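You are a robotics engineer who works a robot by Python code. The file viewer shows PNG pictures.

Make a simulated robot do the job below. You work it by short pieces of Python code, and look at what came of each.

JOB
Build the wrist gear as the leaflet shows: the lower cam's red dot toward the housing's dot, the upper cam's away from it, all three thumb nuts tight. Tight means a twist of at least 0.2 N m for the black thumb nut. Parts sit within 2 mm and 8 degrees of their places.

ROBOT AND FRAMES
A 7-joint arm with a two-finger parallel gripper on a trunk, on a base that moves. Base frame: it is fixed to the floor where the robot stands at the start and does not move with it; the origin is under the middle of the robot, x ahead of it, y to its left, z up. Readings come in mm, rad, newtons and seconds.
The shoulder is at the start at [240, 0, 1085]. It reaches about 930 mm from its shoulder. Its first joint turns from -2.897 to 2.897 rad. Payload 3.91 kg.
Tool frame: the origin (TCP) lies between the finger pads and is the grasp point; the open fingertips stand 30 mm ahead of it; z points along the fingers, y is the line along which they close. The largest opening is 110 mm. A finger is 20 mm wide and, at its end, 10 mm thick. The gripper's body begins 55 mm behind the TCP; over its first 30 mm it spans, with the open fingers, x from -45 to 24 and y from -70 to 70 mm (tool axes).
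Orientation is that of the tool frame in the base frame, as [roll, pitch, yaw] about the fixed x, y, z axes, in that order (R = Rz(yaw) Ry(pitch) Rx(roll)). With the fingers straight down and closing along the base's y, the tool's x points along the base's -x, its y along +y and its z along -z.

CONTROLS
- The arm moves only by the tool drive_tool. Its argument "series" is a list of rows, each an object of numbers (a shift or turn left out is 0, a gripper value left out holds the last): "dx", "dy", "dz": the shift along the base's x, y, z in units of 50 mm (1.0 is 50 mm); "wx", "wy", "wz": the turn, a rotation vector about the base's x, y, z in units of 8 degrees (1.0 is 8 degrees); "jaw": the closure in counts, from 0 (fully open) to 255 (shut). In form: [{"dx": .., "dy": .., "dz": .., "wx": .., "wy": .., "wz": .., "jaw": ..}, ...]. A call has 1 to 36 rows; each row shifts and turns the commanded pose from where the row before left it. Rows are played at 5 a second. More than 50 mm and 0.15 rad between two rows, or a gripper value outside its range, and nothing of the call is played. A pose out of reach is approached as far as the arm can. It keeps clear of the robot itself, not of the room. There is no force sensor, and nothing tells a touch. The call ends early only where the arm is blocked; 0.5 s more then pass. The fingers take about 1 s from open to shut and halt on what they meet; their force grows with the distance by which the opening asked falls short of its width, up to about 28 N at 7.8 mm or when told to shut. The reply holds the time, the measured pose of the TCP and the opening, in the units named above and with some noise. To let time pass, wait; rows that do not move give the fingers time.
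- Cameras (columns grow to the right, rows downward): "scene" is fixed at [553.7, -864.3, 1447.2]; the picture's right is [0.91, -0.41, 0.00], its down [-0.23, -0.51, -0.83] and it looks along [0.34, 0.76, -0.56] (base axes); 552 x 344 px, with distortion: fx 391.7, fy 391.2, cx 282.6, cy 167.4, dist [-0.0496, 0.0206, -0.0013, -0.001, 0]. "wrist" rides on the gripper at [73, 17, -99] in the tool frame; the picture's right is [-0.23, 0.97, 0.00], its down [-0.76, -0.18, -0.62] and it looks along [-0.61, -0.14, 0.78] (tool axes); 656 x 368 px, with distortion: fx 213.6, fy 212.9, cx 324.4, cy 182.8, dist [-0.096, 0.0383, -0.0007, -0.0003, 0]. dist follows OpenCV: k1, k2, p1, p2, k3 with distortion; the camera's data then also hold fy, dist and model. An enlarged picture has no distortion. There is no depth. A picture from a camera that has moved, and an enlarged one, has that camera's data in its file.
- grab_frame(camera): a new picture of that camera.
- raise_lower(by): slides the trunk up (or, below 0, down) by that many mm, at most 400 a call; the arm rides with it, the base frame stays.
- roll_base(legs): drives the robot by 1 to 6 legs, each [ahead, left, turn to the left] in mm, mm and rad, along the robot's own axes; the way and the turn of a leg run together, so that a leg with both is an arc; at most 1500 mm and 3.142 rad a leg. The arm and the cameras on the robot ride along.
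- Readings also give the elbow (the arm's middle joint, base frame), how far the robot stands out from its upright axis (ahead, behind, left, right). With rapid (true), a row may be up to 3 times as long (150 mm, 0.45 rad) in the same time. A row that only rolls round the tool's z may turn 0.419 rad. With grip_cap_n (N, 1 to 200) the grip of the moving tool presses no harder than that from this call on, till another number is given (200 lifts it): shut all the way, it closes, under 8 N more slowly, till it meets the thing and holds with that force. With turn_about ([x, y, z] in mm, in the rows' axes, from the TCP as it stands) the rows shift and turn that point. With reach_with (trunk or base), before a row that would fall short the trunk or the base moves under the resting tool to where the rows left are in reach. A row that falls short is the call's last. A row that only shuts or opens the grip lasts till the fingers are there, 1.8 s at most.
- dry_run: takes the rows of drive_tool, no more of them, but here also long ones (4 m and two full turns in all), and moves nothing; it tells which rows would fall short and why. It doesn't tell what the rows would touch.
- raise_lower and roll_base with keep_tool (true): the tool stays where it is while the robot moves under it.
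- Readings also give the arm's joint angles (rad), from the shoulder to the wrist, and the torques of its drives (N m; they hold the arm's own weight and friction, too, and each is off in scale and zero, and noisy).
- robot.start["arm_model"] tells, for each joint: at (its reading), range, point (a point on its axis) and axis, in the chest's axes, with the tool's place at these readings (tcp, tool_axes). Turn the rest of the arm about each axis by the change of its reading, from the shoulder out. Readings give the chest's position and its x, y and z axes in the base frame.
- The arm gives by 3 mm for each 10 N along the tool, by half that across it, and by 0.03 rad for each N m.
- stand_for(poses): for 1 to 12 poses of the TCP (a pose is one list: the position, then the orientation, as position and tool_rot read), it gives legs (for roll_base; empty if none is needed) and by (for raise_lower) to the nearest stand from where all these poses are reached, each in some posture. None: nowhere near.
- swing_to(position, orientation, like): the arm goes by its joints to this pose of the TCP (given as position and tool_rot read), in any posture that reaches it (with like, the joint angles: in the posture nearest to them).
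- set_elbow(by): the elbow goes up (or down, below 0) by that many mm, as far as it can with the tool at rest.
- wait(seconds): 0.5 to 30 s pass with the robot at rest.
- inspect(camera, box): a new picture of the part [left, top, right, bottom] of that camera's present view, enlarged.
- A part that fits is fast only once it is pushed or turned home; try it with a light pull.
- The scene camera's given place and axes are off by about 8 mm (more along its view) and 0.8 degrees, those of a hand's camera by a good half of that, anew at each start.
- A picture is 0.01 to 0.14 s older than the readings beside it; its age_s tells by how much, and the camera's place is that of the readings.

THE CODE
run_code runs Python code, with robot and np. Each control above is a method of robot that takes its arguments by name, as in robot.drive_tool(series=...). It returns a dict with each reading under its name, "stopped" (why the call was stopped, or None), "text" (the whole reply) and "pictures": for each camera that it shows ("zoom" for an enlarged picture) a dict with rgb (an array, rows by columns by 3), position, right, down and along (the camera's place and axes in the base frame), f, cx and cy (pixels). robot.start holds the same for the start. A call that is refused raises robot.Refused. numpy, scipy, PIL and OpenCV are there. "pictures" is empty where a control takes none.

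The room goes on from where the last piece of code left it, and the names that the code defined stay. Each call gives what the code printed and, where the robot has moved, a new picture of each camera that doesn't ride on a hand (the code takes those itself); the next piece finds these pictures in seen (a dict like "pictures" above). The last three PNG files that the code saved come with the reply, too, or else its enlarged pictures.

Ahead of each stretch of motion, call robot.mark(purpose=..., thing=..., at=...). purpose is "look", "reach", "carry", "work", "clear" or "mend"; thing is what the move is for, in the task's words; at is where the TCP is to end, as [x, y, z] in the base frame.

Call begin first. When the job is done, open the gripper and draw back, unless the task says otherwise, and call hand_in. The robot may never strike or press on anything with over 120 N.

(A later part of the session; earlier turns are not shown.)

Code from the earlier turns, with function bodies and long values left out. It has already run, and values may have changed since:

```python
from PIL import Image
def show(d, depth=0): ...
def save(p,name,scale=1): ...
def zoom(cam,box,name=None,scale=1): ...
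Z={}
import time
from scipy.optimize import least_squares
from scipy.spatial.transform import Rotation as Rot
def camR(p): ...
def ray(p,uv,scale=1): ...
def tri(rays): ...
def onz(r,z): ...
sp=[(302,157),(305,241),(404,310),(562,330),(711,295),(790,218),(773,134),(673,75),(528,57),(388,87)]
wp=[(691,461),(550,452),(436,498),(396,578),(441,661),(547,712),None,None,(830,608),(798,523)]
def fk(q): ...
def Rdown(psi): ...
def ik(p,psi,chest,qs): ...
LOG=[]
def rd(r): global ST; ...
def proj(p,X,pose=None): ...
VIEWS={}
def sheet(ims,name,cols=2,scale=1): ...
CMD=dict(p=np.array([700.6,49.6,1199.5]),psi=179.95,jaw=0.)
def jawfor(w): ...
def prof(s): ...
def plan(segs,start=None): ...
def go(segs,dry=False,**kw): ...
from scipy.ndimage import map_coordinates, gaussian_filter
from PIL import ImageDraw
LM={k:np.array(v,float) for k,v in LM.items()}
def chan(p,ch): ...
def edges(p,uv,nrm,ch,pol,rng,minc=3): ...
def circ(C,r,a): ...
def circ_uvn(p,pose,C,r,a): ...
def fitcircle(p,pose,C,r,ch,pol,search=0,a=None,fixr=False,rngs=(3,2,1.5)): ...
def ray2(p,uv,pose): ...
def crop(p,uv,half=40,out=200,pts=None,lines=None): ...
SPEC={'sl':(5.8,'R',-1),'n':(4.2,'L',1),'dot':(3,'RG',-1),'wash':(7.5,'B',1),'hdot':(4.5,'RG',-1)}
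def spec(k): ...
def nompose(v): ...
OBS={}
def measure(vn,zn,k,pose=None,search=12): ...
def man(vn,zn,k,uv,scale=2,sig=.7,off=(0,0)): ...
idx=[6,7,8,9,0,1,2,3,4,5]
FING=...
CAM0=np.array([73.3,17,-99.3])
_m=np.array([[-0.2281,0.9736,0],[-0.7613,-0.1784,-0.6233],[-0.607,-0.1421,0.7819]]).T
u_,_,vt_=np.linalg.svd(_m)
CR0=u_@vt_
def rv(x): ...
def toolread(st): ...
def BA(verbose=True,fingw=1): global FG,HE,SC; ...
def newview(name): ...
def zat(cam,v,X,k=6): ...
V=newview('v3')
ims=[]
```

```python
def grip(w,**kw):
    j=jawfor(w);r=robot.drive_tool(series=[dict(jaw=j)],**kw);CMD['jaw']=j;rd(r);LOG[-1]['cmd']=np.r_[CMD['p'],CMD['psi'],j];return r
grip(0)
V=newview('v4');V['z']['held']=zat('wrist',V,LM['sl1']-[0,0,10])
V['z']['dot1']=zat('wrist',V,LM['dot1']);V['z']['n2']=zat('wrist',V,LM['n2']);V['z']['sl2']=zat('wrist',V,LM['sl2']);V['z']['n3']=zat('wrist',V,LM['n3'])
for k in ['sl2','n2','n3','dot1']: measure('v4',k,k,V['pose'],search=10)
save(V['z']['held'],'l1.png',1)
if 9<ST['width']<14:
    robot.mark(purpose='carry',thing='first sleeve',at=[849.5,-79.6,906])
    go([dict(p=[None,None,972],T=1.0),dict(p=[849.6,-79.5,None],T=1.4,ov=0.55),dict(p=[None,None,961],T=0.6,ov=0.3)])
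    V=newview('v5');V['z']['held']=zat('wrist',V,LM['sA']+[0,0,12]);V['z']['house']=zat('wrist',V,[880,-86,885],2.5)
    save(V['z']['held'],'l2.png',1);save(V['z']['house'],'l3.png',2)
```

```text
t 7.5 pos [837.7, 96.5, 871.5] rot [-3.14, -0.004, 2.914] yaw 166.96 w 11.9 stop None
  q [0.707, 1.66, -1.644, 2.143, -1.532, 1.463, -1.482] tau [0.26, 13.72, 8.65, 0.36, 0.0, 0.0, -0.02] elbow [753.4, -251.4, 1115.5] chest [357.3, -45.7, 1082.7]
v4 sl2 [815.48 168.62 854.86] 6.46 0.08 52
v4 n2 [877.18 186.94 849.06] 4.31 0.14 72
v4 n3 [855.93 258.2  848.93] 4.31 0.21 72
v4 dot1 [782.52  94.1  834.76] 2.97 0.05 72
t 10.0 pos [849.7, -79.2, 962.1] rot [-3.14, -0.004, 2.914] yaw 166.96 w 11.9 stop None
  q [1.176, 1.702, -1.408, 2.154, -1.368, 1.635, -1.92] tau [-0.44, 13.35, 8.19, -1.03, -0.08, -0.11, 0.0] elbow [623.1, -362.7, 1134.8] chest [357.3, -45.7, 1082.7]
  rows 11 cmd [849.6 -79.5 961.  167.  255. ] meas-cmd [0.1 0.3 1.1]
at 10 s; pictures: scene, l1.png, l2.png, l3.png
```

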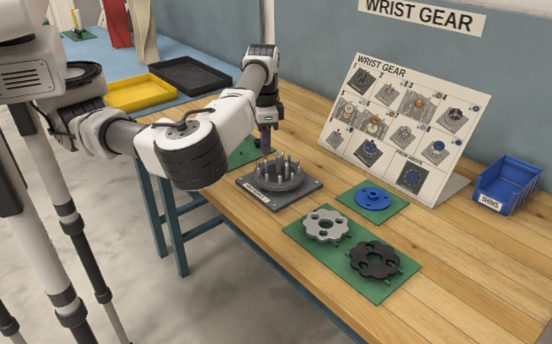

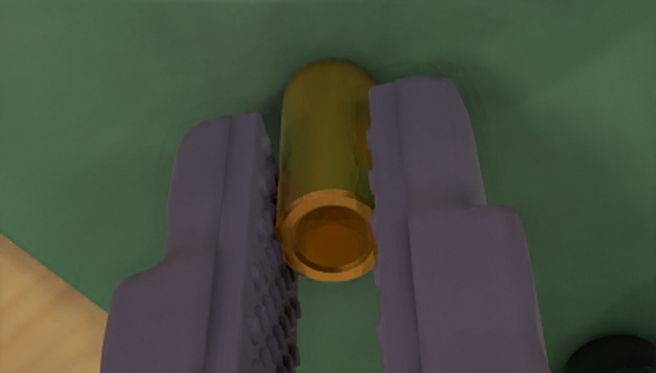

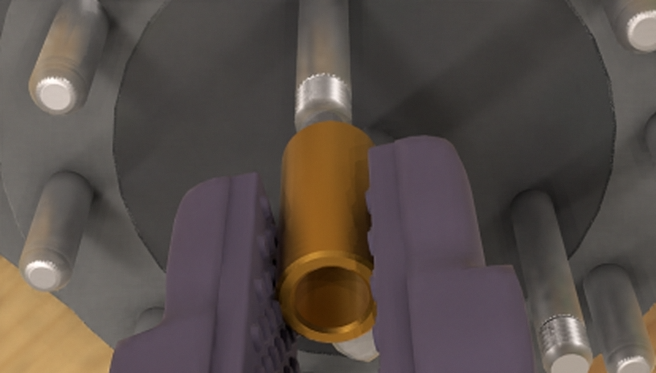

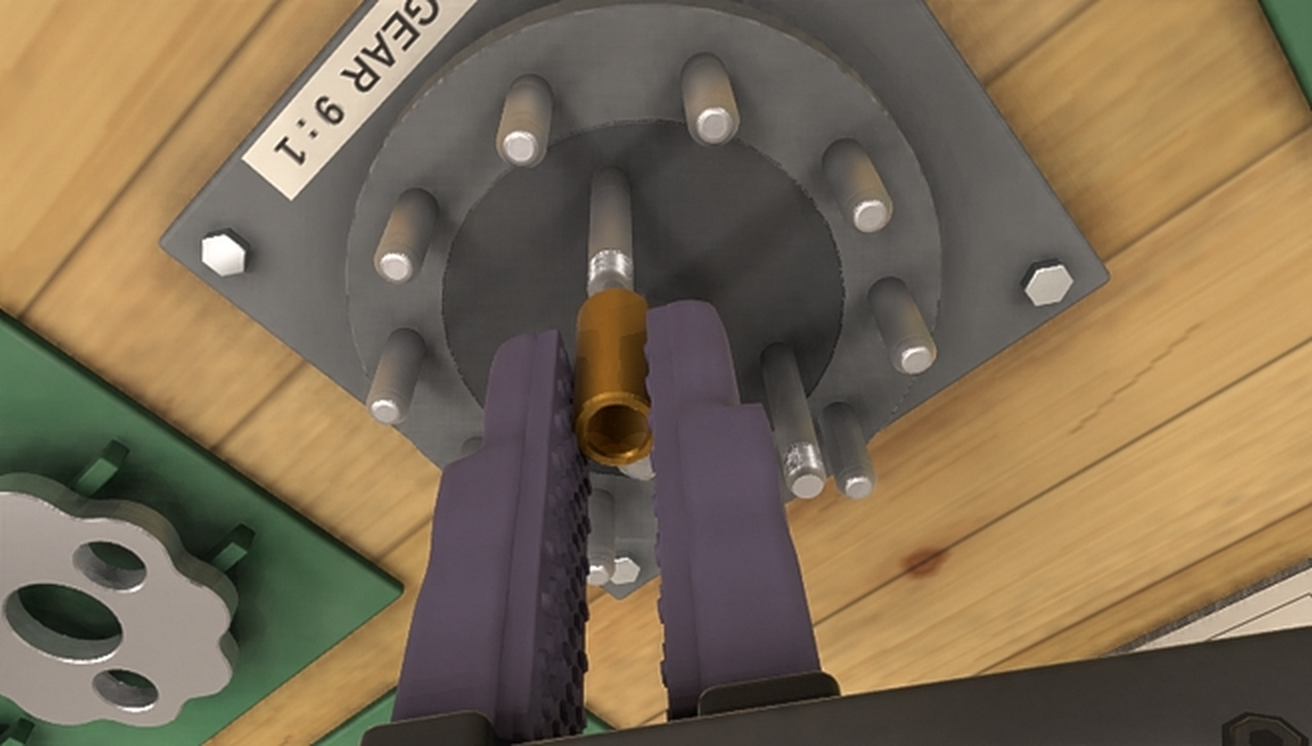

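```python
def szoom(X,k=6): return zat('scene',VIEWS['S'],X,k)
SPEC['p']=(2.6,'L',0);SPEC['s']=(2.6,'L',0)
for k in ['p7','p5','p9','sC']: V['z'][k]=zat('wrist',V,LM[k])
S5=szoom(LM['sA']+[10,0,5])
def over(p,pose,curves,name=None,scale=2,pts=None):
    im=Image.fromarray(p['rgb']);im=im.resize((im.width*scale,im.height*scale),Image.BICUBIC);d=ImageDraw.Draw(im)
    for c in curves:
        col=(0,255,255)
        if isinstance(c,tuple):c,col=c
        uv=(proj(p,c,pose)+.5)*scale-.5
        for q in uv:d.point(tuple(np.round(q)),fill=col)
    if name: im.save(name)
    return np.array(im)
A72=np.linspace(0,2*np.pi,60,endpoint=False)
cur=[circ(LM[k],2.7,A72[::3]) for k in LM if k[0] in 'ps' and k[:2]!='sl']
sheet([over(V['z'][k],V['pose'],cur,scale=1) for k in ['p7','p5','p9','sC']],'l1.png')
over(S5,SC,cur,'l2.png')
```

```text
at 10 s; pictures: l1.png, l2.png
```

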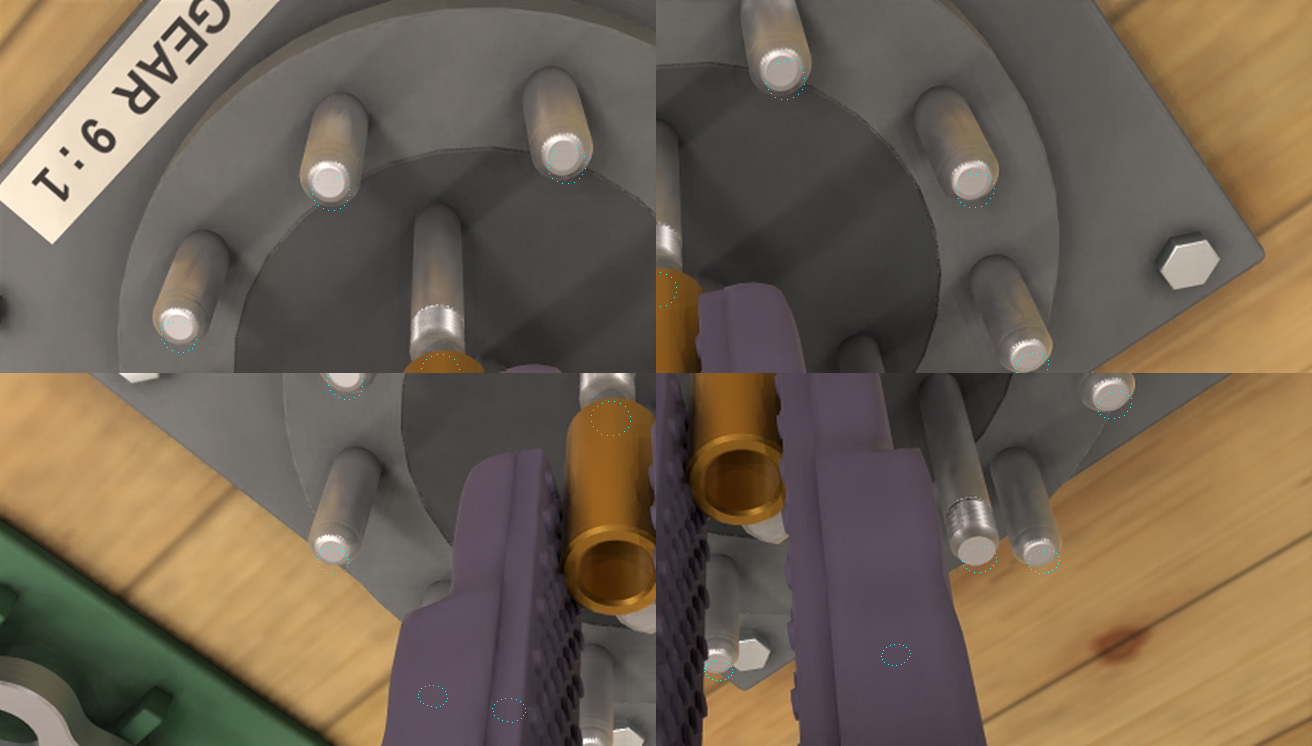

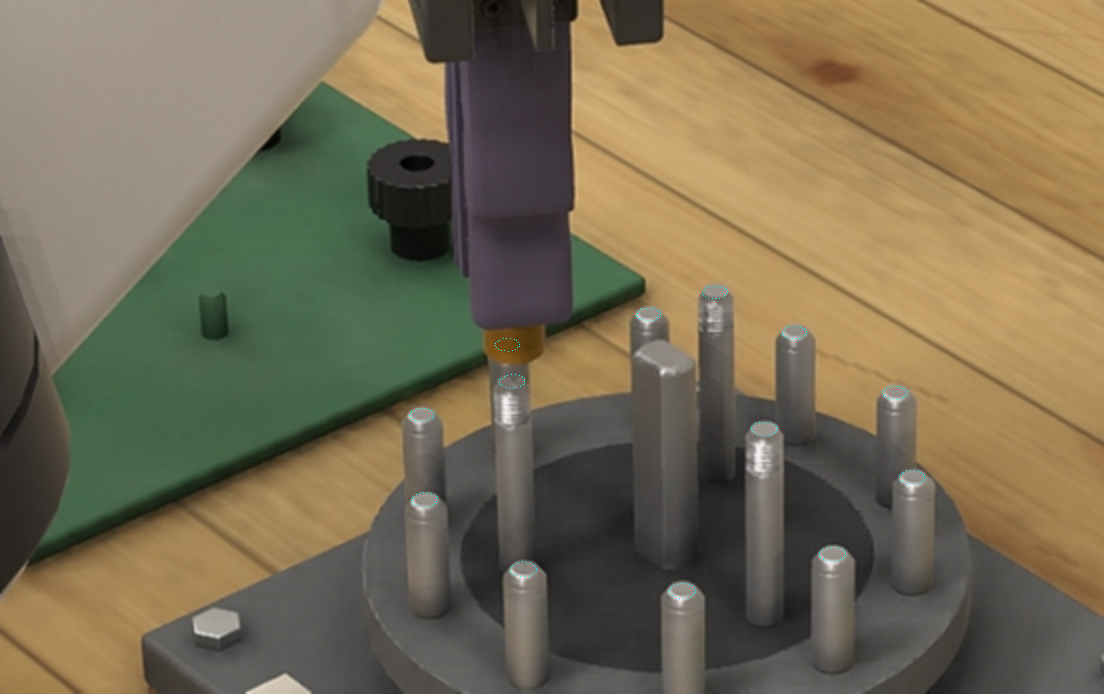

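```python
PP=np.array([LM['p%d'%i] for i in range(10)]);c=PP.mean(0)
HP=dict(cx=c[0],cy=c[1],th=-73.3,zf=861.,R=55.,rp=4.,zp=888.8,Rs=32.5,rs=4.,zs=909.,ths=0.,Ri=44.,Ro=66.,zb=834.,Rd=75.,rd=5.,rt=2.6)
def pol(H,r,a): a=np.radians(H['th']+a);return np.array([H['cx']+r*np.cos(a),H['cy']+r*np.sin(a)])
def pins(H): return [pol(H,H['R'],36*i) for i in range(10)]
def studs(H): return dict(B=pol(H,H['Rs'],H['ths']),C=pol(H,H['Rs'],120+H['ths']),A=pol(H,H['Rs'],240+H['ths']))
def sil(c,r,zs,o):
    d=o[:2]-c[:2];D=np.linalg.norm(d);a0=np.arctan2(d[1],d[0]);da=np.arccos(r/D);P=[];N=[]
    for s in(1,-1):
        n=np.array([np.cos(a0+s*da),np.sin(a0+s*da),0]);P.append(np.c_[np.tile(c[:2]+r*n[:2],(len(zs),1)),zs]);N.append(np.tile(n,(len(zs),1)))
    return np.vstack(P),np.tile([0,0,1.],(2*len(zs),1)),np.vstack(N)
def arc(c,r,z,a):
    n=np.c_[np.cos(a),np.sin(a),0*a];return np.array([c[0],c[1],z])+r*n,np.c_[-n[:,1],n[:,0],0*a],n
def azim(c,o): return np.arctan2(o[1]-c[1],o[0]-c[0])
def hcurves(H,o,opt={}):
    """list of (points,tangents,outward,channel,polarity)"""
    C=[];c0=np.array([H['cx'],H['cy']])
    for c in pins(H):
        C.append(sil(c,H['rp'],np.linspace(H['zf']+3,H['zp']-4,6),o)+('L',0))
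        C.append(arc(c,H['rt'],H['zp'],azim(c,o)+np.pi+np.linspace(-.8,.8,5))+('L',-1))
    for c in studs(H).values():
        C.append(sil(c,H['rs'],np.linspace(H['zf']+3,H['zs']-4,10),o)+('L',0))
        C.append(arc(c,H['rt'],H['zs'],azim(c,o)+np.pi+np.linspace(-.8,.8,5))+('L',-1))
    C.append(arc(c0,H['Ri'],H['zf'],np.linspace(0,2*np.pi,97)[:-1])+('L',1))
    C.append(arc(c0,H['Ro'],H['zf'],np.linspace(0,2*np.pi,97)[:-1])+('L',0))
    C.append(arc(pol(H,H['Rd'],0),H['rd'],H['zb'],np.linspace(0,2*np.pi,25)[:-1])+('RG',-1))
    return C
def hocc(H):
    c0=[H['cx'],H['cy']]
    return [(*c,H['rp']-.15,H['zf'],H['zp']-.7) for c in pins(H)]+[(*c,H['rs']-.15,H['zf'],H['zs']-.7) for c in studs(H).values()]+[(*c0,8,H['zf'],912),(*c0,H['Ro']-.3,H['zf']-12,H['zf']-.3)]
def visible(X,o,cyls,tool=None,w=None,grow=0):
    D=o-X;vis=np.ones(len(X),bool)
    for cx,cy,r,z0,z1 in cyls:
        m=X[:,:2]-[cx,cy];a=(D[:,:2]**2).sum(1);b=(m*D[:,:2]).sum(1);cc=(m*m).sum(1)-r*r;q=b*b-a*cc
        s=np.sqrt(np.maximum(q,0));t0=np.maximum((-b-s)/a,(z0-X[:,2])/D[:,2]);t1=np.minimum((-b+s)/a,(z1-X[:,2])/D[:,2])
        vis&=~((q>0)&(t1>np.maximum(t0,1e-3)))
    if tool is not None:
        R,t=tool;Xt=(X-t)@R;Dt=D@R;h=w/2
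        B=[((-11,h-.3,10),(11,h+11.5,30.5)),((-11,-h-11.5,10),(11,-h+.3,30.5)),((-12,h-.3,-60),(12,h+18,13)),((-12,-h-18,-60),(12,-h+.3,13)),((-46,-72,-200),(31,72,-52))]
        for lo,hi in B:
            a=(np.array(lo)-Xt)/Dt;b=(np.array(hi)-Xt)/Dt
            vis&=~(np.minimum(np.maximum(a,b).min(1),1)>np.maximum(np.minimum(a,b).max(1),0))
    return vis
def findedges(p,pose,curves,cyls,tool,w,rng,minc=2.5):
    idx=[];Es=[];Ns=[];k=0;Hh,Ww=p['rgb'].shape[:2]
    allX=np.vstack([c[0] for c in curves]);vis=visible(allX,pose[1],cyls,tool,w)
    for X,T,N,ch,po in curves:
        uv=proj(p,X,pose);t=proj(p,X+.05*T,pose)-uv;t/=np.linalg.norm(t,axis=1)[:,None];n=np.c_[t[:,1],-t[:,0]]
        n*=np.sign(((proj(p,X+.05*N,pose)-uv)*n).sum(1))[:,None]
        m=vis[k:k+len(X)]&(uv[:,0]>3)&(uv[:,0]<Ww-4)&(uv[:,1]>3)&(uv[:,1]<Hh-4)&((X-pose[1])@pose[0][:,2]>0)
        if m.any():
            E,ok=edges(p,uv[m],n[m],ch,po,rng,minc);idx+=list(k+np.where(m)[0][ok]);Es.append(E[ok]);Ns.append(n[m][ok])
        k+=len(X)
    if not idx:return np.zeros(0,int),np.zeros((0,2)),np.zeros((0,2))
    return np.array(idx),np.vstack(Es),np.vstack(Ns)
def cpts(curves): return np.vstack([c[0] for c in curves])
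# manual pin tops for the close view
for zn,off,d in [('p7',(0,0),{'p7':(329,181),'p6':(563,155),'p8':(177,324)}),('p5',(656,0),{'p5':(971,179),'p4':(1027,354),'bD':(1189,264)}),('p9',(0,373),{'p9':(331,549)}),('sC',(656,373),{'sC':(976,550),'p3':(1039,551)})]:
    for k,u in d.items():man('v5',zn,k,u,1,1.,off)
LM['hdot']=np.array([902,-158.5,834.]);OBS.pop(('S','hdot'),None)
man('v5','house','bB',(223,256));man('v5','house','bC',(622,570))
BA()
PP=np.array([LM['p%d'%i] for i in range(10)]);c=PP.mean(0);print(c,np.linalg.norm(PP-c,axis=1),(np.degrees(np.arctan2(*(PP-c)[:,1::-1].T))-36*np.arange(10)+180)%360-180)
for k in['sA','sB','sC']:print(LM[k],np.linalg.norm((LM[k]-c)[:2]),np.degrees(np.arctan2(*(LM[k]-c)[1::-1])))
HP.update(cx=c[0],cy=c[1],zp=c[2],zs=LM['sA'][2],zf=c[2]-28)
def drawm(p,pose,curves,cyls=[],tool=None,w=None,name=None,scale=2,extra=[]):
    X=cpts(curves);X=X[visible(X,pose[1],cyls,tool,w)]
    im=Image.fromarray(p['rgb']);im=im.resize((im.width*scale,im.height*scale),Image.BICUBIC);d=ImageDraw.Draw(im)
    for Y,col in [(X,(0,255,255))]+[(e,(255,255,0)) for e in extra]:
        if len(Y)==0: continue
        for q in (proj(p,Y,pose)+.5)*scale-.5:
            x,y=np.round(q);d.rectangle([x,y,x+(scale>1),y+(scale>1)],fill=col)
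    if name:im.save(name)
    return np.array(im)
drawm(Z['house'],SC,hcurves(HP,SC[1]),hocc(HP),name='l1.png');
```

```text
he [ 9.27  1.72 -1.9  -3.97  0.58  2.86] sd [0.51 0.25 0.83 1.34 1.32 1.66]
scene [-3.78 -8.25 -5.   11.33  4.53  1.61] sd [2.   1.65 2.25 1.83 2.09 1.71]
fing [0.01 0.69 0.01] [[2.5, 0.7], [-0.1, 6.3], [2.9, -1.8], [-0.5, -1.9], [-1.6, -0.1], [0.4, -4.3], [-3.4, 1.1]]
v0 tool-read [ 0.28  0.65 -0.5   1.8   0.24 -1.34] [ 484.18   95.45 1199.5 ] tilt mrad [-0.24  1.2 ]
v1 tool-read [-0.44  0.31  0.63  0.93  0.39  0.83] [ 700.66   49.71 1199.43] tilt mrad [-1.39  0.33]
v2 tool-read [-0.66 -0.48 -0.98 -0.52  0.21 -0.46] [843.14  96.62 925.02] tilt mrad [-4.24 -0.19]
v3 tool-read [-1.23  0.67 -0.82  0.1  -1.21 -0.16] [836.47  97.17 870.88] tilt mrad [-3.05 -0.55]
v4 tool-read [-1.22  0.67 -0.78  0.09 -1.16 -0.07] [836.48  97.17 870.72] tilt mrad [-3.09 -0.56]
v5 tool-read [ 0.39 -0.26 -0.09 -0.28 -1.43  0.16] [850.09 -79.46 962.01] tilt mrad [-2.82 -0.93]
rms 0.48124731631521445 big []
[880.23 -87.52 887.86] [54.93 54.71 54.72 54.85 54.73 54.78 54.57 54.8  54.99 54.97] [-73.59 -73.56 -73.33 -73.64 -73.53 -73.53 -73.83 -73.69 -73.65 -73.51]
[848.61 -79.83 908.29] 32.54055858787915 166.32963457814327
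[ 889.74 -119.05  908.17] 32.93324136899774 -73.21559907400452
[903.07 -63.85 908.06] 32.89606136826726 46.012080647732475
at 10 s; pictures: l1.png
```

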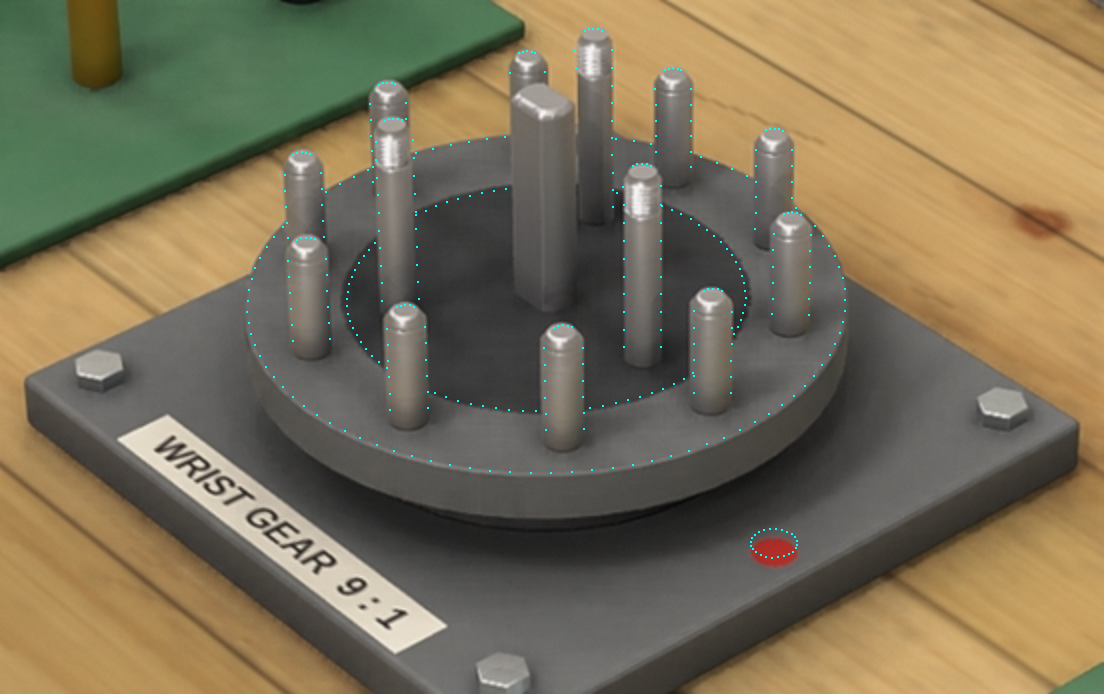

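```python
HP.update(zb=832.,Rd=75.5,Ri=45.,th=-73.55)
HV={'S':['house'],'v0':['house'],'v1':['house'],'v2':['house'],'v5':['p7','p5','p9','sC']}  # pictures used for the housing edges
EXTRA={}  # view -> further occluding cylinders
EXTRA['v5']=[(*LM['sA'][:2],7.5,912,948)]
HK=list(HP)
def BA(verbose=True,rounds=(4,2),vs=None):
    global HE,SC,FG
    vs=vs or [v for v in VIEWS if v!='S' and (any(vn==v for vn,_ in OBS) or v in HV)]
    def model(k): return (k[0]=='p' and k[1].isdigit()) or k in('sA','sB','sC')
    O={k:v for k,v in OBS.items() if k[0] in vs+['S']}
    ks=sorted(set(k for _,k in O if not model(k)));H0=np.array([HP[k] for k in HK]);nh=len(HK);o0=15+nh
    def unpack(x):
        he=(CR0@rv(x[3:6]/1e3),CAM0+x[:3]);R,o=nompose(VIEWS['S']);P={'S':(rv(x[9:12]/1e3)@R,o+x[6:9])};T={}
        H=dict(zip(HK,H0+x[15:o0]))
        for i,v in enumerate(vs):
            y=x[o0+6*i:o0+6+6*i];R,t=toolread(VIEWS[v]['st']);R=rv(y[3:]/1e3)@R;t=t+y[:3];T[v]=(R,t);P[v]=(R@he[0],t+R@he[1])
        L={k:LM[k]+x[o0+6*len(vs)+3*j:][:3] for j,k in enumerate(ks)}
        for i,c in enumerate(pins(H)):L['p%d'%i]=np.r_[c,H['zp']]
        for k,c in studs(H).items():L['s'+k]=np.r_[c,H['zs']]
        return he,P,T,L,H
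    n=o0+6*len(vs)+3*len(ks);x=np.zeros(n)
    x[:3]=HE[1]-CAM0;x[3:6]=Rot.from_matrix(CR0.T@HE[0]).as_rotvec()*1e3;R,o=nompose(VIEWS['S']);x[6:9]=SC[1]-o;x[9:12]=Rot.from_matrix(SC[0]@R.T).as_rotvec()*1e3;x[12:15]=FG
    for i,v in enumerate(vs):
        R,t=toolread(VIEWS[v]['st']);Rt,tt=VIEWS[v]['tool'];x[o0+6*i:o0+3+6*i]=tt-t;x[o0+3+6*i:o0+6+6*i]=Rot.from_matrix(Rt@R.T).as_rotvec()*1e3
    cache={}
    def edgeres(v,P,H):
        key=(v,P[v][0].tobytes(),P[v][1].tobytes(),tuple(H.values()))
        if key not in cache:
            X=cpts(hcurves(H,P[v][1]));cache[key]=np.concatenate([((proj(p,X[i],P[v])-E)*N).sum(1) for p,i,E,N in ED[v]])
        return cache[key]
    def res(x,parts=False):
        he,P,T,L,H=unpack(x)
        o=np.array([(proj(p,L[k],P[vn])[0]-uv)/(s*(1.5 if model(k) else 1)) for (vn,k),(p,uv,s) in O.items()])
        f=np.array([(proj(VIEWS[vn]['z'][zn],[sx*(10+x[12]),sy*(w/2+x[13]),30+x[14]],he)[0]-uv)/3 for vn,zn,uv,sx,sy,w in FING])
        pr=[x[:3]/4,x[3:6]/5,x[6:9]/6,x[9:12]/9,x[12:15]/[.7,.7,.3],x[15:o0]/3,[(H['zb']-L['bB'][2]+4)/.7]]
        for i,v in enumerate(vs):
            y=x[o0+6*i:o0+6+6*i];pr+=[y[:3]/.8,y[3:]/1.5]
            R,t=T[v];Rc,oc=nompose(VIEWS[v]);pr+=[(t+R@CAM0-oc)/.8,Rot.from_matrix(R@CR0@Rc.T).as_rotvec()*1e3/1.5]
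            c=VIEWS[v]['st'].get('cmd')
            if c is not None: pr+=[(t-c[:3])/.8]
        e={v:edgeres(v,P,H) for v in ED}
        if parts:return o,f,e
        ro=np.sign(o)*np.sqrt(4*(np.sqrt(1+o*o/2)-1));e=np.concatenate(list(e.values()))/.6
        re=np.sign(e)*np.sqrt(np.log1p(e*e))*.6
        return np.r_[ro.ravel(),f.ravel(),np.concatenate(pr),re]
    for rng in rounds:
        he,P,T,L,H=unpack(x);ED={};cache.clear()
        for v,zs in HV.items():
            if v not in P:continue
            cv=hcurves(H,P[v][1]);ED[v]=[(VIEWS[v]['z'][z],)+findedges(VIEWS[v]['z'][z],P[v],cv,hocc(H)+EXTRA.get(v,[]),T.get(v),VIEWS[v].get('st',{}).get('width'),rng) for z in zs]
        for it in range(6):
            r0=res(x);J=np.array([(res(x+1e-3*e)-r0)/1e-3 for e in np.eye(n)]).T;dx=np.linalg.lstsq(J,-r0,rcond=None)[0];x=x+dx
            if np.abs(dx).max()<.02:break
    he,P,T,L,H=unpack(x);HE=he;SC=P['S'];FG=x[12:15];HP.update(H);LM.update(L)
    for v in P:VIEWS[v]['pose']=P[v]
    for v in T:VIEWS[v]['tool']=T[v]
    sd=np.sqrt(np.diag(np.linalg.inv(J.T@J)));o,f,e=res(x,True)
    if verbose:
        print('he',x[:6],'sd',sd[:6]);print('scene',x[6:12],'sd',sd[6:12]);print('fing',x[12:15],(f*3).round(1).tolist())
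        for i,v in enumerate(vs):
            c=VIEWS[v]['st'].get('cmd');print(v,'tool-read',x[o0+6*i:o0+6+6*i],'tool-cmd',None if c is None else T[v][1]-c[:3],'tilt',T[v][0][:2,2]*1e3)
        print('rms',np.sqrt((o**2).mean()),'big',[(k,q.round(1).tolist()) for k,q in zip(O,o) if np.abs(q).max()>2.5])
        print({v:(len(a),round(float(np.median(np.abs(a))),2)) for v,a in e.items()});print({k:round(float(v),2) for k,v in HP.items()})
t0=time.time();BA();print(time.time()-t0)
V=VIEWS['v5']
sheet([drawm(V['z'][k],V['pose'],hcurves(HP,V['pose'][1]),hocc(HP)+EXTRA['v5'],V['tool'],12,scale=1) for k in ['p7','p5','p9','sC']],'l1.png')
```

```text
he [ 9.5   1.6  -2.24 -3.76  1.75  3.36] sd [0.5  0.22 0.78 0.89 1.02 1.3 ]
scene [-4.27 -8.04 -5.4  11.69  3.31  1.86] sd [1.61 1.32 1.37 0.89 1.1  1.56]
fing [0.04 0.77 0.01] [[2.6, 0.8], [-0.0, 6.5], [2.1, -1.7], [-1.3, -1.9], [-2.0, 0.0], [-0.0, -4.2], [-3.2, 1.0]]
v0 tool-read [ 0.31  0.52 -0.4   1.38  0.18 -1.37] tool-cmd None tilt [-0.18  0.79]
v1 tool-read [-0.44  0.14  0.45  1.04  0.07  0.32] tool-cmd None tilt [-1.07  0.45]
v2 tool-read [-0.52 -0.38 -1.01 -0.19  0.19 -0.3 ] tool-cmd [-0.22 -0.28 -0.01] tilt [-4.22  0.14]
v3 tool-read [-1.07  0.86 -0.81  0.11 -1.28 -0.07] tool-cmd [-0.17  0.06  0.39] tilt [-2.98 -0.54]
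v4 tool-read [-1.06  0.86 -0.77  0.12 -1.23  0.01] tool-cmd [-0.16  0.06  0.23] tilt [-3.02 -0.53]
v5 tool-read [ 0.28 -0.12  0.04 -0.05 -0.91  0.67] tool-cmd [0.38 0.18 1.14] tilt [-3.35 -0.7 ]
rms 4.5139044302635165 big [(('S', 'sl1'), [-0.7, -3.2]), (('S', 'sl2'), [-1.7, -4.0]), (('v0', 'sl3'), [2.6, 1.0]), (('S', 'n1'), [-1.9, -3.3]), (('S', 'n2'), [-1.5, -3.3]), (('S', 'n3'), [-1.2, -3.2]), (('S', 'dot1'), [-0.8, -3.3]), (('S', 'dot2'), [-0.8, -2.9]), (('v1', 'sl3'), [4.5, 0.2]), (('v1', 'n1'), [2.9, 1.2]), (('v1', 'n2'), [4.0, 1.8]), (('v1', 'n3'), [5.4, 1.1]), (('v1', 'dot1'), [2.7, -0.6]), (('v1', 'dot2'), [3.5, -0.6]), (('v1', 'wash'), [4.7, -0.6]), (('v2', 'sl1'), [5.3, -0.9]), (('v2', 'sl2'), [11.1, -2.0]), (('v2', 'n2'), [10.2, -0.6]), (('v2', 'n3'), [19.8, -4.9]), (('v2', 'dot1'), [4.1, -2.6]), (('v3', 'sl1'), [7.3, 2.5]), (('v3', 'sl2'), [14.6, -2.8]), (('v3', 'n2'), [15.2, 2.3]), (('v3', 'n3'), [32.3, -3.0]), (('v3', 'dot1'), [5.6, -2.2]), (('v4', 'sl2'), [14.9, -2.6]), (('v4', 'n2'), [15.3, 2.5]), (('v4', 'n3'), [32.3, -3.1]), (('v4', 'dot1'), [5.6, -2.0]), (('v5', 'bD'), [3.1, -0.8])]
{'S': (371, 0.18), 'v0': (102, 0.3), 'v1': (363, 0.18), 'v2': (171, 0.25), 'v5': (306, 0.22)}
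{'cx': 880.18, 'cy': -87.29, 'th': -73.61, 'zf': 860.15, 'R': 54.85, 'rp': 4.48, 'zp': 888.24, 'Rs': 32.88, 'rs': 3.97, 'zs': 908.63, 'ths': 0.02, 'Ri': 45.34, 'Ro': 66.7, 'zb': 832.58, 'Rd': 75.7, 'rd': 4.92, 'rt': 3.01}
20.79229998588562
at 10 s; pictures: l1.png
```

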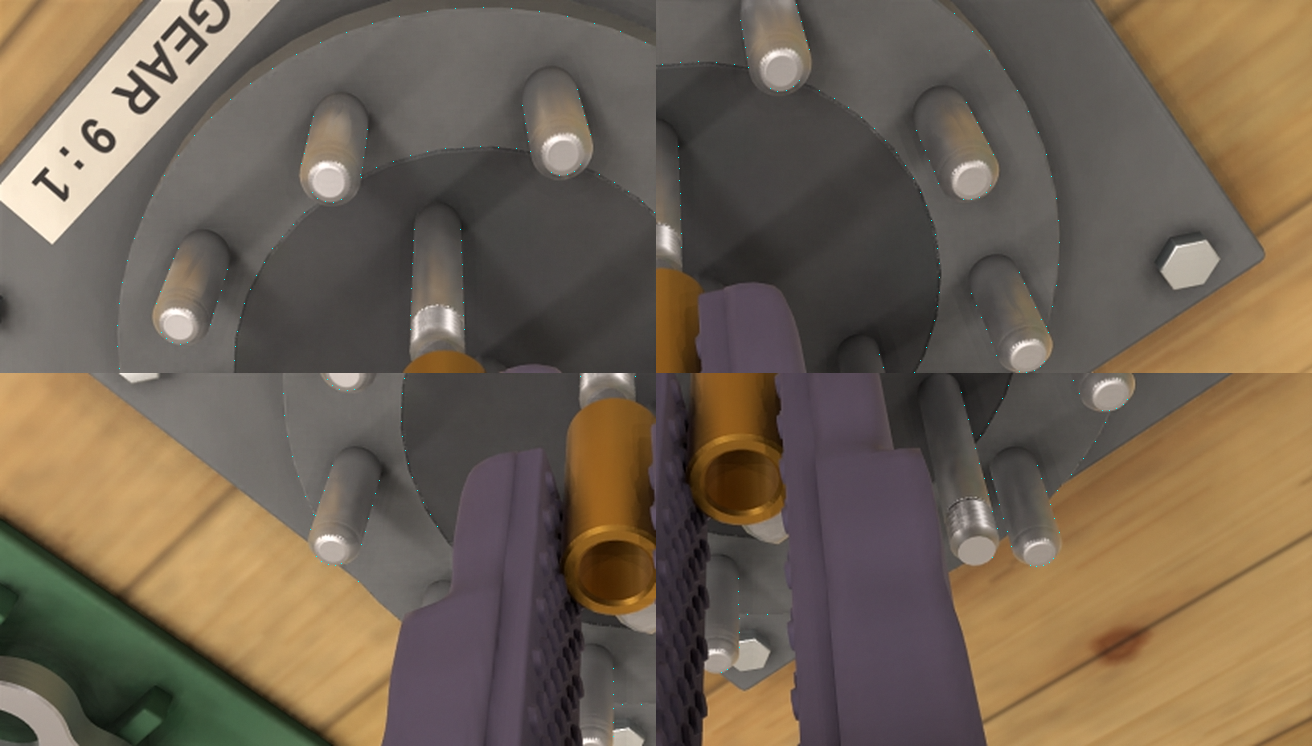

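```python
def fitmodel(fn,P0,free,pics,rounds=(6,3,2),prior={},show=None,scale=1,quiet=False):
    """pics: (picture,pose,cyls,tool,w); fn(P,o)->curves"""
    P=dict(P0);x=np.array([P[k] for k in free],float)
    for rng in rounds:
        ED=[findedges(p,pose,fn(P,pose[1]),cy,tool,w,rng) for p,pose,cy,tool,w in pics]
        def res(x,parts=False):
            Q=dict(P);Q.update(zip(free,x));out=[]
            for (p,pose,*_),(i,E,N) in zip(pics,ED):
                out.append(((proj(p,cpts(fn(Q,pose[1]))[i],pose)-E)*N).sum(1) if len(i) else np.zeros(0))
            if parts:return out
            e=np.concatenate(out)/(.6 if rng<4 else 1.5);e=np.sign(e)*np.sqrt(np.log1p(e*e))
            return np.r_[e,[(Q[k]-P0[k])/prior.get(k,10) for k in free]]
        s=least_squares(res,x,x_scale=1.,diff_step=None,method='lm');x=s.x;P.update(zip(free,x))
    sd=np.sqrt(np.diag(np.linalg.pinv(s.jac.T@s.jac)))
    if not quiet:print(' '.join('%s=%.2f(%.2f)'%(k,P[k],e) for k,e in zip(free,sd)),[(len(a),round(float(np.median(np.abs(a))),2)) for a in res(x,True) if len(a)])
    if show: sheet([drawm(p,pose,fn(P,pose[1]),cy,tool,w,scale=scale) for p,pose,cy,tool,w in pics],show,cols=2 if len(pics)>1 and scale==1 else 1)
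    return P
def tilt(curves,P,z0):
    """lean the part about its lower end: tx,ty in mrad (top shifts along +x,+y)"""
    R=rv(np.array([-P.get('ty',0),P.get('tx',0),0])/1e3);c=np.array([P['x'],P['y'],z0])
    return [((X-c)@R.T+c,T@R.T,N@R.T,ch,po) for X,T,N,ch,po in curves]
def sleeve(P,o):
    c=np.array([P['x'],P['y']]);z=P['z'];a=azim(c,o);r=P['r']
    C=[sil(c,r,np.linspace(z+1,z+P['L']-2,25),o)+('RB',-1),arc(c,r,z+.4,a+np.linspace(-1.4,1.4,25))+('RB',-1),arc(c,r-.25,z+P['L']-.2,a+np.pi+np.linspace(-1.2,1.2,25))+('RB',-1)]
    return tilt(C,P,z)
def wp_(vn,zn,cyls=[]): v=VIEWS[vn];return (v['z'][zn],v['pose'],cyls,v.get('tool'),v.get('st',{}).get('width'))
P=dict(x=LM['sl1'][0],y=LM['sl1'][1],z=LM['sl1'][2]-32,L=32,r=6.5,tx=0,ty=0)
SL=fitmodel(sleeve,P,['x','y','z','L','r'],[wp_('S','small'),wp_('v2','sl1'),wp_('v3','sl1'),wp_('v1','cams')],show='l1.png')
SL4=fitmodel(sleeve,SL,['x','y','tx','ty'],[wp_('v4','held')])
R4,t4=VIEWS['v4']['tool'];R5,t5=VIEWS['v5']['tool']
b=R4.T@(np.array([SL4['x'],SL4['y'],SL4['z']])-t4);print('in tool',b);pb=R5@b+t5;print('pred',pb,'stud',LM['sA'])
P=dict(SL4,x=pb[0],y=pb[1],z=pb[2])
SL5=fitmodel(sleeve,P,['x','y','z','tx','ty'],[wp_('v5','held'),(S5,SC,[],VIEWS['v5']['tool'],12)],show='l2.png')
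```

```text
x=836.18(0.02) y=97.40(0.01) z=824.73(0.06) L=31.00(0.06) r=6.43(0.01) [(100, 0.16), (97, 0.13), (94, 0.25), (98, 0.36)]
x=836.20(0.03) y=97.57(0.03) tx=-2.10(1.74) ty=1.66(2.15) [(48, 0.13)]
in tool [ 0.35  0.16 46.  ]
pred [849.52 -79.12 916.14] stud [848.22 -79.57 908.63]
x=849.53(0.04) y=-79.15(0.03) z=916.15(0.09) tx=1.90(1.95) ty=2.41(1.84) [(49, 0.11), (24, 0.12)]
at 10 s; pictures: l1.png, l2.png
```

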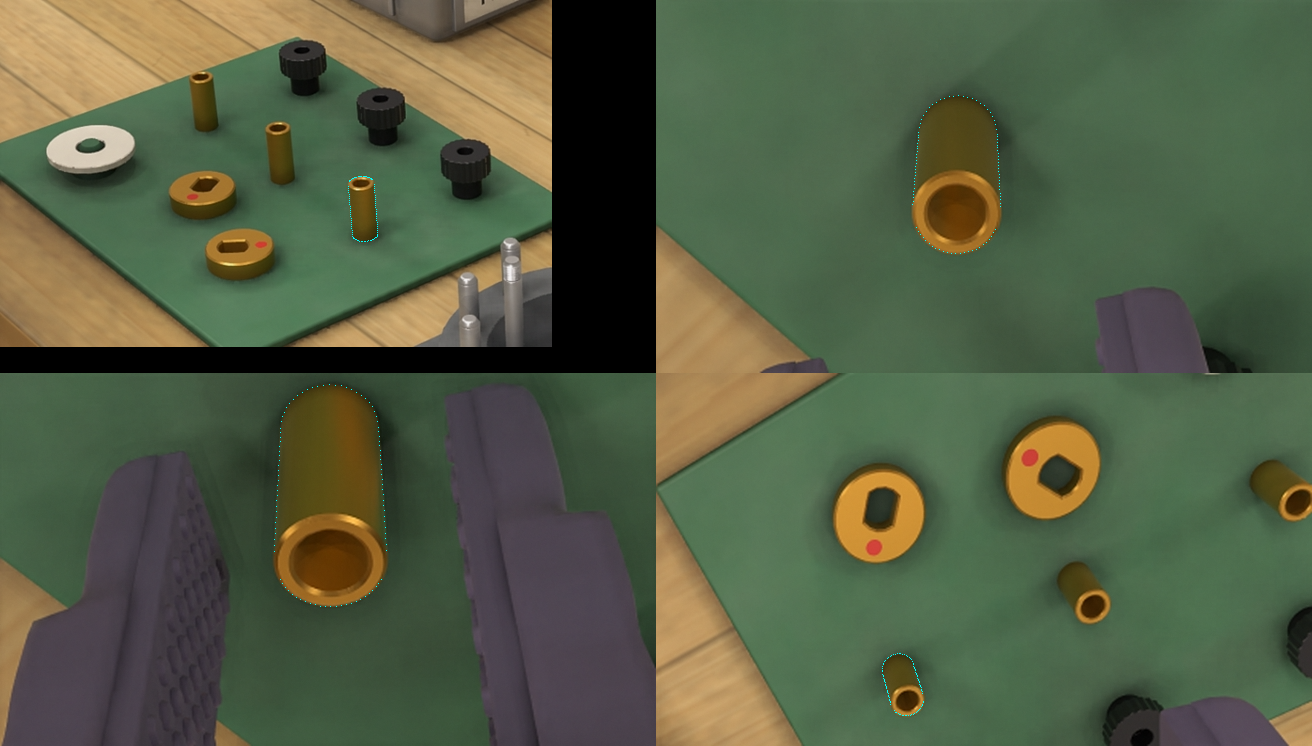

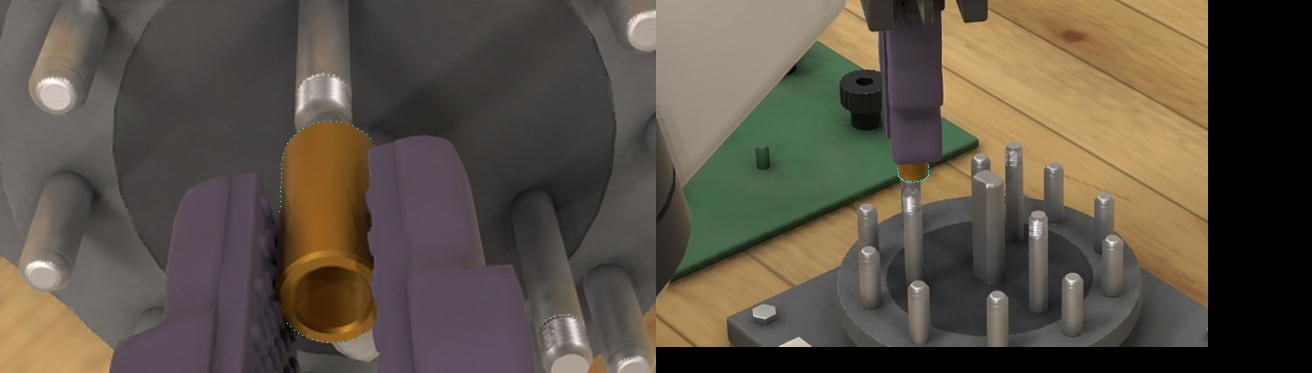

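```python
def fkpos(st):
    a,R,_=fk(np.array(st['joint angles']));return a+[357.3,-45.7,st['chest position'][2]],R
d=LM['sA'][:2]-[SL5['x'],SL5['y']]
go([dict(d=[d[0],d[1],0],T=0.4),dict(d=[0,0,-20],T=1.0,ov=0.2)])
def hpose(vn,zs,cyls=[],rounds=(8,3,2),quiet=False):
    """refine the view's pose on the housing's edges; the tool's pose follows from it"""
    v=VIEWS[vn];R0,t0=v['tool'];x=np.zeros(6);w=v['st']['width']
    def pose(x): R=rv(x[3:]/1e3)@R0;t=t0+x[:3];return (R@HE[0],t+R@HE[1]),(R,t)
    for rng in rounds:
        P,T=pose(x);cv=hcurves(HP,P[1]);X=cpts(cv)
        ED=[(v['z'][z],)+findedges(v['z'][z],P,cv,hocc(HP)+cyls,T,w,rng) for z in zs]
        def res(x,parts=False):
            e=np.concatenate([((proj(p,X[i],pose(x)[0])-E)*N).sum(1) for p,i,E,N in ED if len(i)])
            if parts:return e
            e=e/(.6 if rng<4 else 2);return np.r_[np.sign(e)*np.sqrt(np.log1p(e*e)),x[:3]/1.,x[3:]/1.5]
        s=least_squares(res,x,method='lm');x=s.x
    v['pose'],v['tool']=pose(x);e=res(x,True);R,t=v['tool'];sd=np.sqrt(np.diag(np.linalg.inv(s.jac.T@s.jac)))
    if not quiet:print(vn,'tool',t,'-cmd',t-v['st']['cmd'][:3],'yaw %.2f'%np.degrees(np.arctan2(R[1,0],R[0,0])),'tilt',R[:2,2]*1e3,'n',len(e),'mad %.2f'%np.median(np.abs(e)),'sd',sd)
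    return v
def hview(vn,cyls=[],at=None):
    v=newview(vn);R,t=v['tool'];c=np.array([HP['cx'],HP['cy'],872.]);ex,ey=R[:,0],R[:,1]
    for k,X in dict(a=c+45*ex,b=c+45*ey+12*ex,c=c-45*ey+12*ex).items(): v['z'][k]=zat('wrist',v,X,4.5)
    v['z']['held']=zat('wrist',v,t+R@[0,0,30] if at is None else at)
    return hpose(vn,['a','b','c'],cyls)
V=hview('v6',[(*LM['sA'][:2],7,896,928)])
S6=szoom(LM['sA']+[10,0,-10])
R,t=V['tool'];pb=R@b+t;print('pred',pb)
SL6=fitmodel(sleeve,dict(SL5,x=pb[0],y=pb[1],z=pb[2]),['x','y','z','tx','ty'],[wp_('v6','held'),(S6,SC,[],V['tool'],12)],show='l2.png')
```

```text
t 11.5 pos [848.1, -79.8, 941.9] rot [-3.14, -0.002, 2.914] yaw 166.96 w 11.9 stop None
  q [1.18, 1.679, -1.45, 2.169, -1.412, 1.611, -1.915] tau [0.4, 13.28, 8.51, -0.36, -0.02, -0.1, -0.04] elbow [621.5, -361.9, 1129.1] chest [357.3, -45.7, 1082.7]
  rows 6 cmd [848.29 -79.92 941.   167.   255.  ] meas-cmd [-0.19  0.12  0.9 ]
v6 tool [848.68 -79.35 941.89] -cmd [0.39 0.57 0.89] yaw 166.89 tilt [-3.24 -1.46] n 332 mad 0.16 sd [0.05 0.05 0.05 0.65 0.72 0.31]
pred [848.23 -79.19 895.89]
x=848.20(0.04) y=-79.25(0.03) z=895.96(0.06) tx=0.44(1.86) ty=4.05(1.94) [(48, 0.09), (32, 0.1)]
at 12 s; pictures: scene, l2.png
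```

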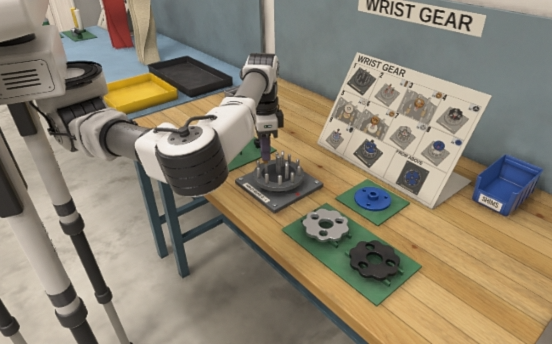

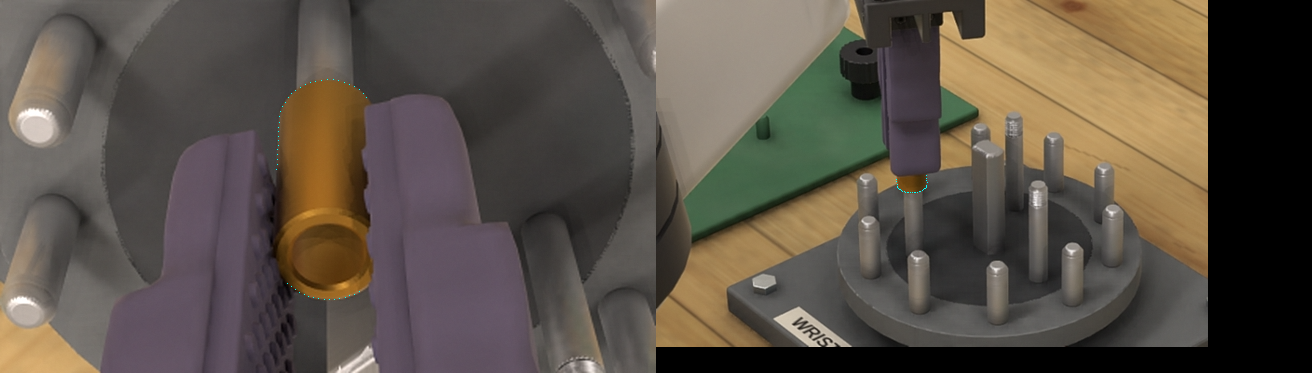

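```python
go([dict(d=[0,-0.3,-36.8],T=1.2)])
V=hview('v7',[(*LM['sA'][:2],7,860,892)])
S7=szoom(LM['sA']+[10,0,-25])
R,t=V['tool'];pb=R@b+t;print('pred',pb)
SL7=fitmodel(sleeve,dict(SL5,x=pb[0],y=pb[1],z=pb[2]),['x','y','z','tx','ty'],[wp_('v7','held'),(S7,SC,hocc(HP)[:10],V['tool'],12)],show='l2.png')
```

```text
t 12.9 pos [848.9, -80.0, 907.1] rot [-3.141, -0.002, 2.914] yaw 166.96 w 11.9 stop None
  q [1.182, 1.639, -1.529, 2.183, -1.489, 1.567, -1.911] tau [-0.1, 12.29, 6.63, 0.54, -0.02, -0.09, 0.04] elbow [627.2, -363.8, 1111.2] chest [357.1, -45.7, 1082.8]
  rows 6 cmd [848.29 -80.22 904.2  167.   255.  ] meas-cmd [0.61 0.22 2.9 ]
v7 tool [848.35 -79.8  906.52] -cmd [0.06 0.42 2.32] yaw 166.96 tilt [-2.54 -1.17] n 279 mad 0.25 sd [0.03 0.03 0.04 0.6  0.69 0.32]
pred [847.93 -79.62 860.51]
x=847.95(0.07) y=-79.72(0.04) z=860.48(0.15) tx=4.13(5.85) ty=1.25(2.73) [(34, 0.1), (15, 0.26)]
at 13 s; pictures: scene, l2.png
```

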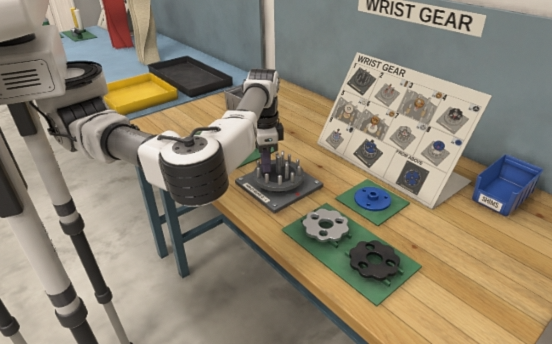

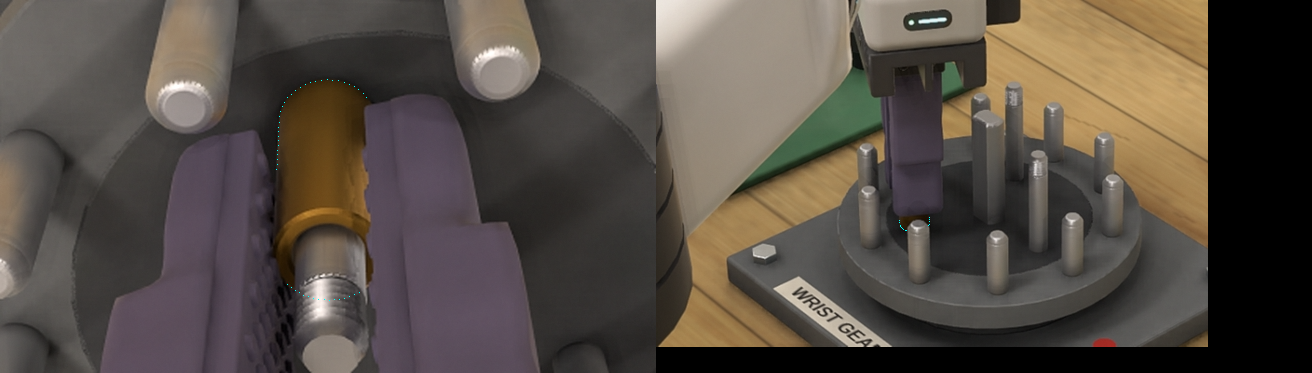

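```python
print(LM['sl2'],LM['sl3'])
robot.mark(purpose='clear',thing='first sleeve',at=[848.3,-80.2,955])
grip(24)
tg=[LM['sl2'][0]+.3,LM['sl2'][1]-.1,870.5]
robot.mark(purpose='reach',thing='second sleeve',at=tg)
go([dict(p=[None,None,962],T=0.8),dict(p=[tg[0],tg[1],None],psi=106.4,w=28,T=2.2,ov=0.25),dict(p=[None,None,tg[2]],T=1.3,ov=0.8)])
V=newview('v8');ims=[]
for k in ['sl2','n1','n2','n3','dot1','dot2','sl3','wash']:
    u=proj(V['full'],LM[k],V['pose'])[0];print(k,u)
    if 15<u[0]<640 and 15<u[1]<230:
        V['z'][k]=zat('wrist',V,LM[k]);ims.append(measure('v8',k,k,V['pose'],search=20))
save(V['full'],'l1.png',1);sheet(ims,'l2.png',8)
P=fitmodel(sleeve,dict(SL,x=LM['sl2'][0],y=LM['sl2'][1]),['x','y'],[wp_('v8','sl2')],rounds=(10,4,2),show='l3.png')
R,t=V['tool'];print('in tool',R.T@(np.array([P['x'],P['y'],P['z']])-t))
```

```text
[814.94 169.07 855.42] [793.81 241.05 855.23]
t 13.7 pos [847.8, -80.0, 905.1] rot [-3.14, -0.002, 2.914] yaw 166.96 w 23.6 stop None
  q [1.182, 1.637, -1.532, 2.185, -1.492, 1.566, -1.909] tau [0.34, 13.43, 8.63, 0.34, -0.06, -0.02, -0.03] elbow [623.6, -365.3, 1108.9] chest [357.2, -45.7, 1082.7]
t 17.8 pos [815.0, 168.7, 871.1] rot [-3.14, 0.003, 1.852] yaw 106.11 w 28.0 stop None
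  q [0.49, 1.785, -1.719, 2.105, -1.457, 1.337, -0.271] tau [0.24, 13.99, 8.66, -0.34, -0.12, -0.1, 0.02] elbow [786.2, -181.5, 1157.8] chest [357.4, -45.6, 1082.7]
  rows 19 cmd [815.24 168.97 870.5  106.4  190.09] meas-cmd [-0.24 -0.27  0.6 ]
sl2 [324.84 172.15]
v8 sl2 [815.4  170.24 855.42] 6.33 0.19 45
n1 [415.76 220.56]
v8 n1 [897.43 116.46 849.37] 4.33 0.14 36
n2 [419.57 148.29]
v8 n2 [876.81 187.64 849.4 ] 4.29 0.15 72
n3 [423.15  11.76]
dot1 [286.73 220.3 ]
v8 dot1 none
dot2 [258.75 169.79]
v8 dot2 [764.1  154.95 834.83] 2.93 0.05 72
sl3 [288.23  48.92]
v8 sl3 [794.92 240.84 855.23] 6.38 0.06 72
wash [182.02  80.15]
v8 wash [728.89 221.78 838.6 ] 7.43 0.09 72
x=815.43(0.01) y=169.56(0.02) [(79, 0.38)]
in tool [ 0.72  0.52 45.97]
at 18 s; pictures: scene, l1.png, l2.png, l3.png
```

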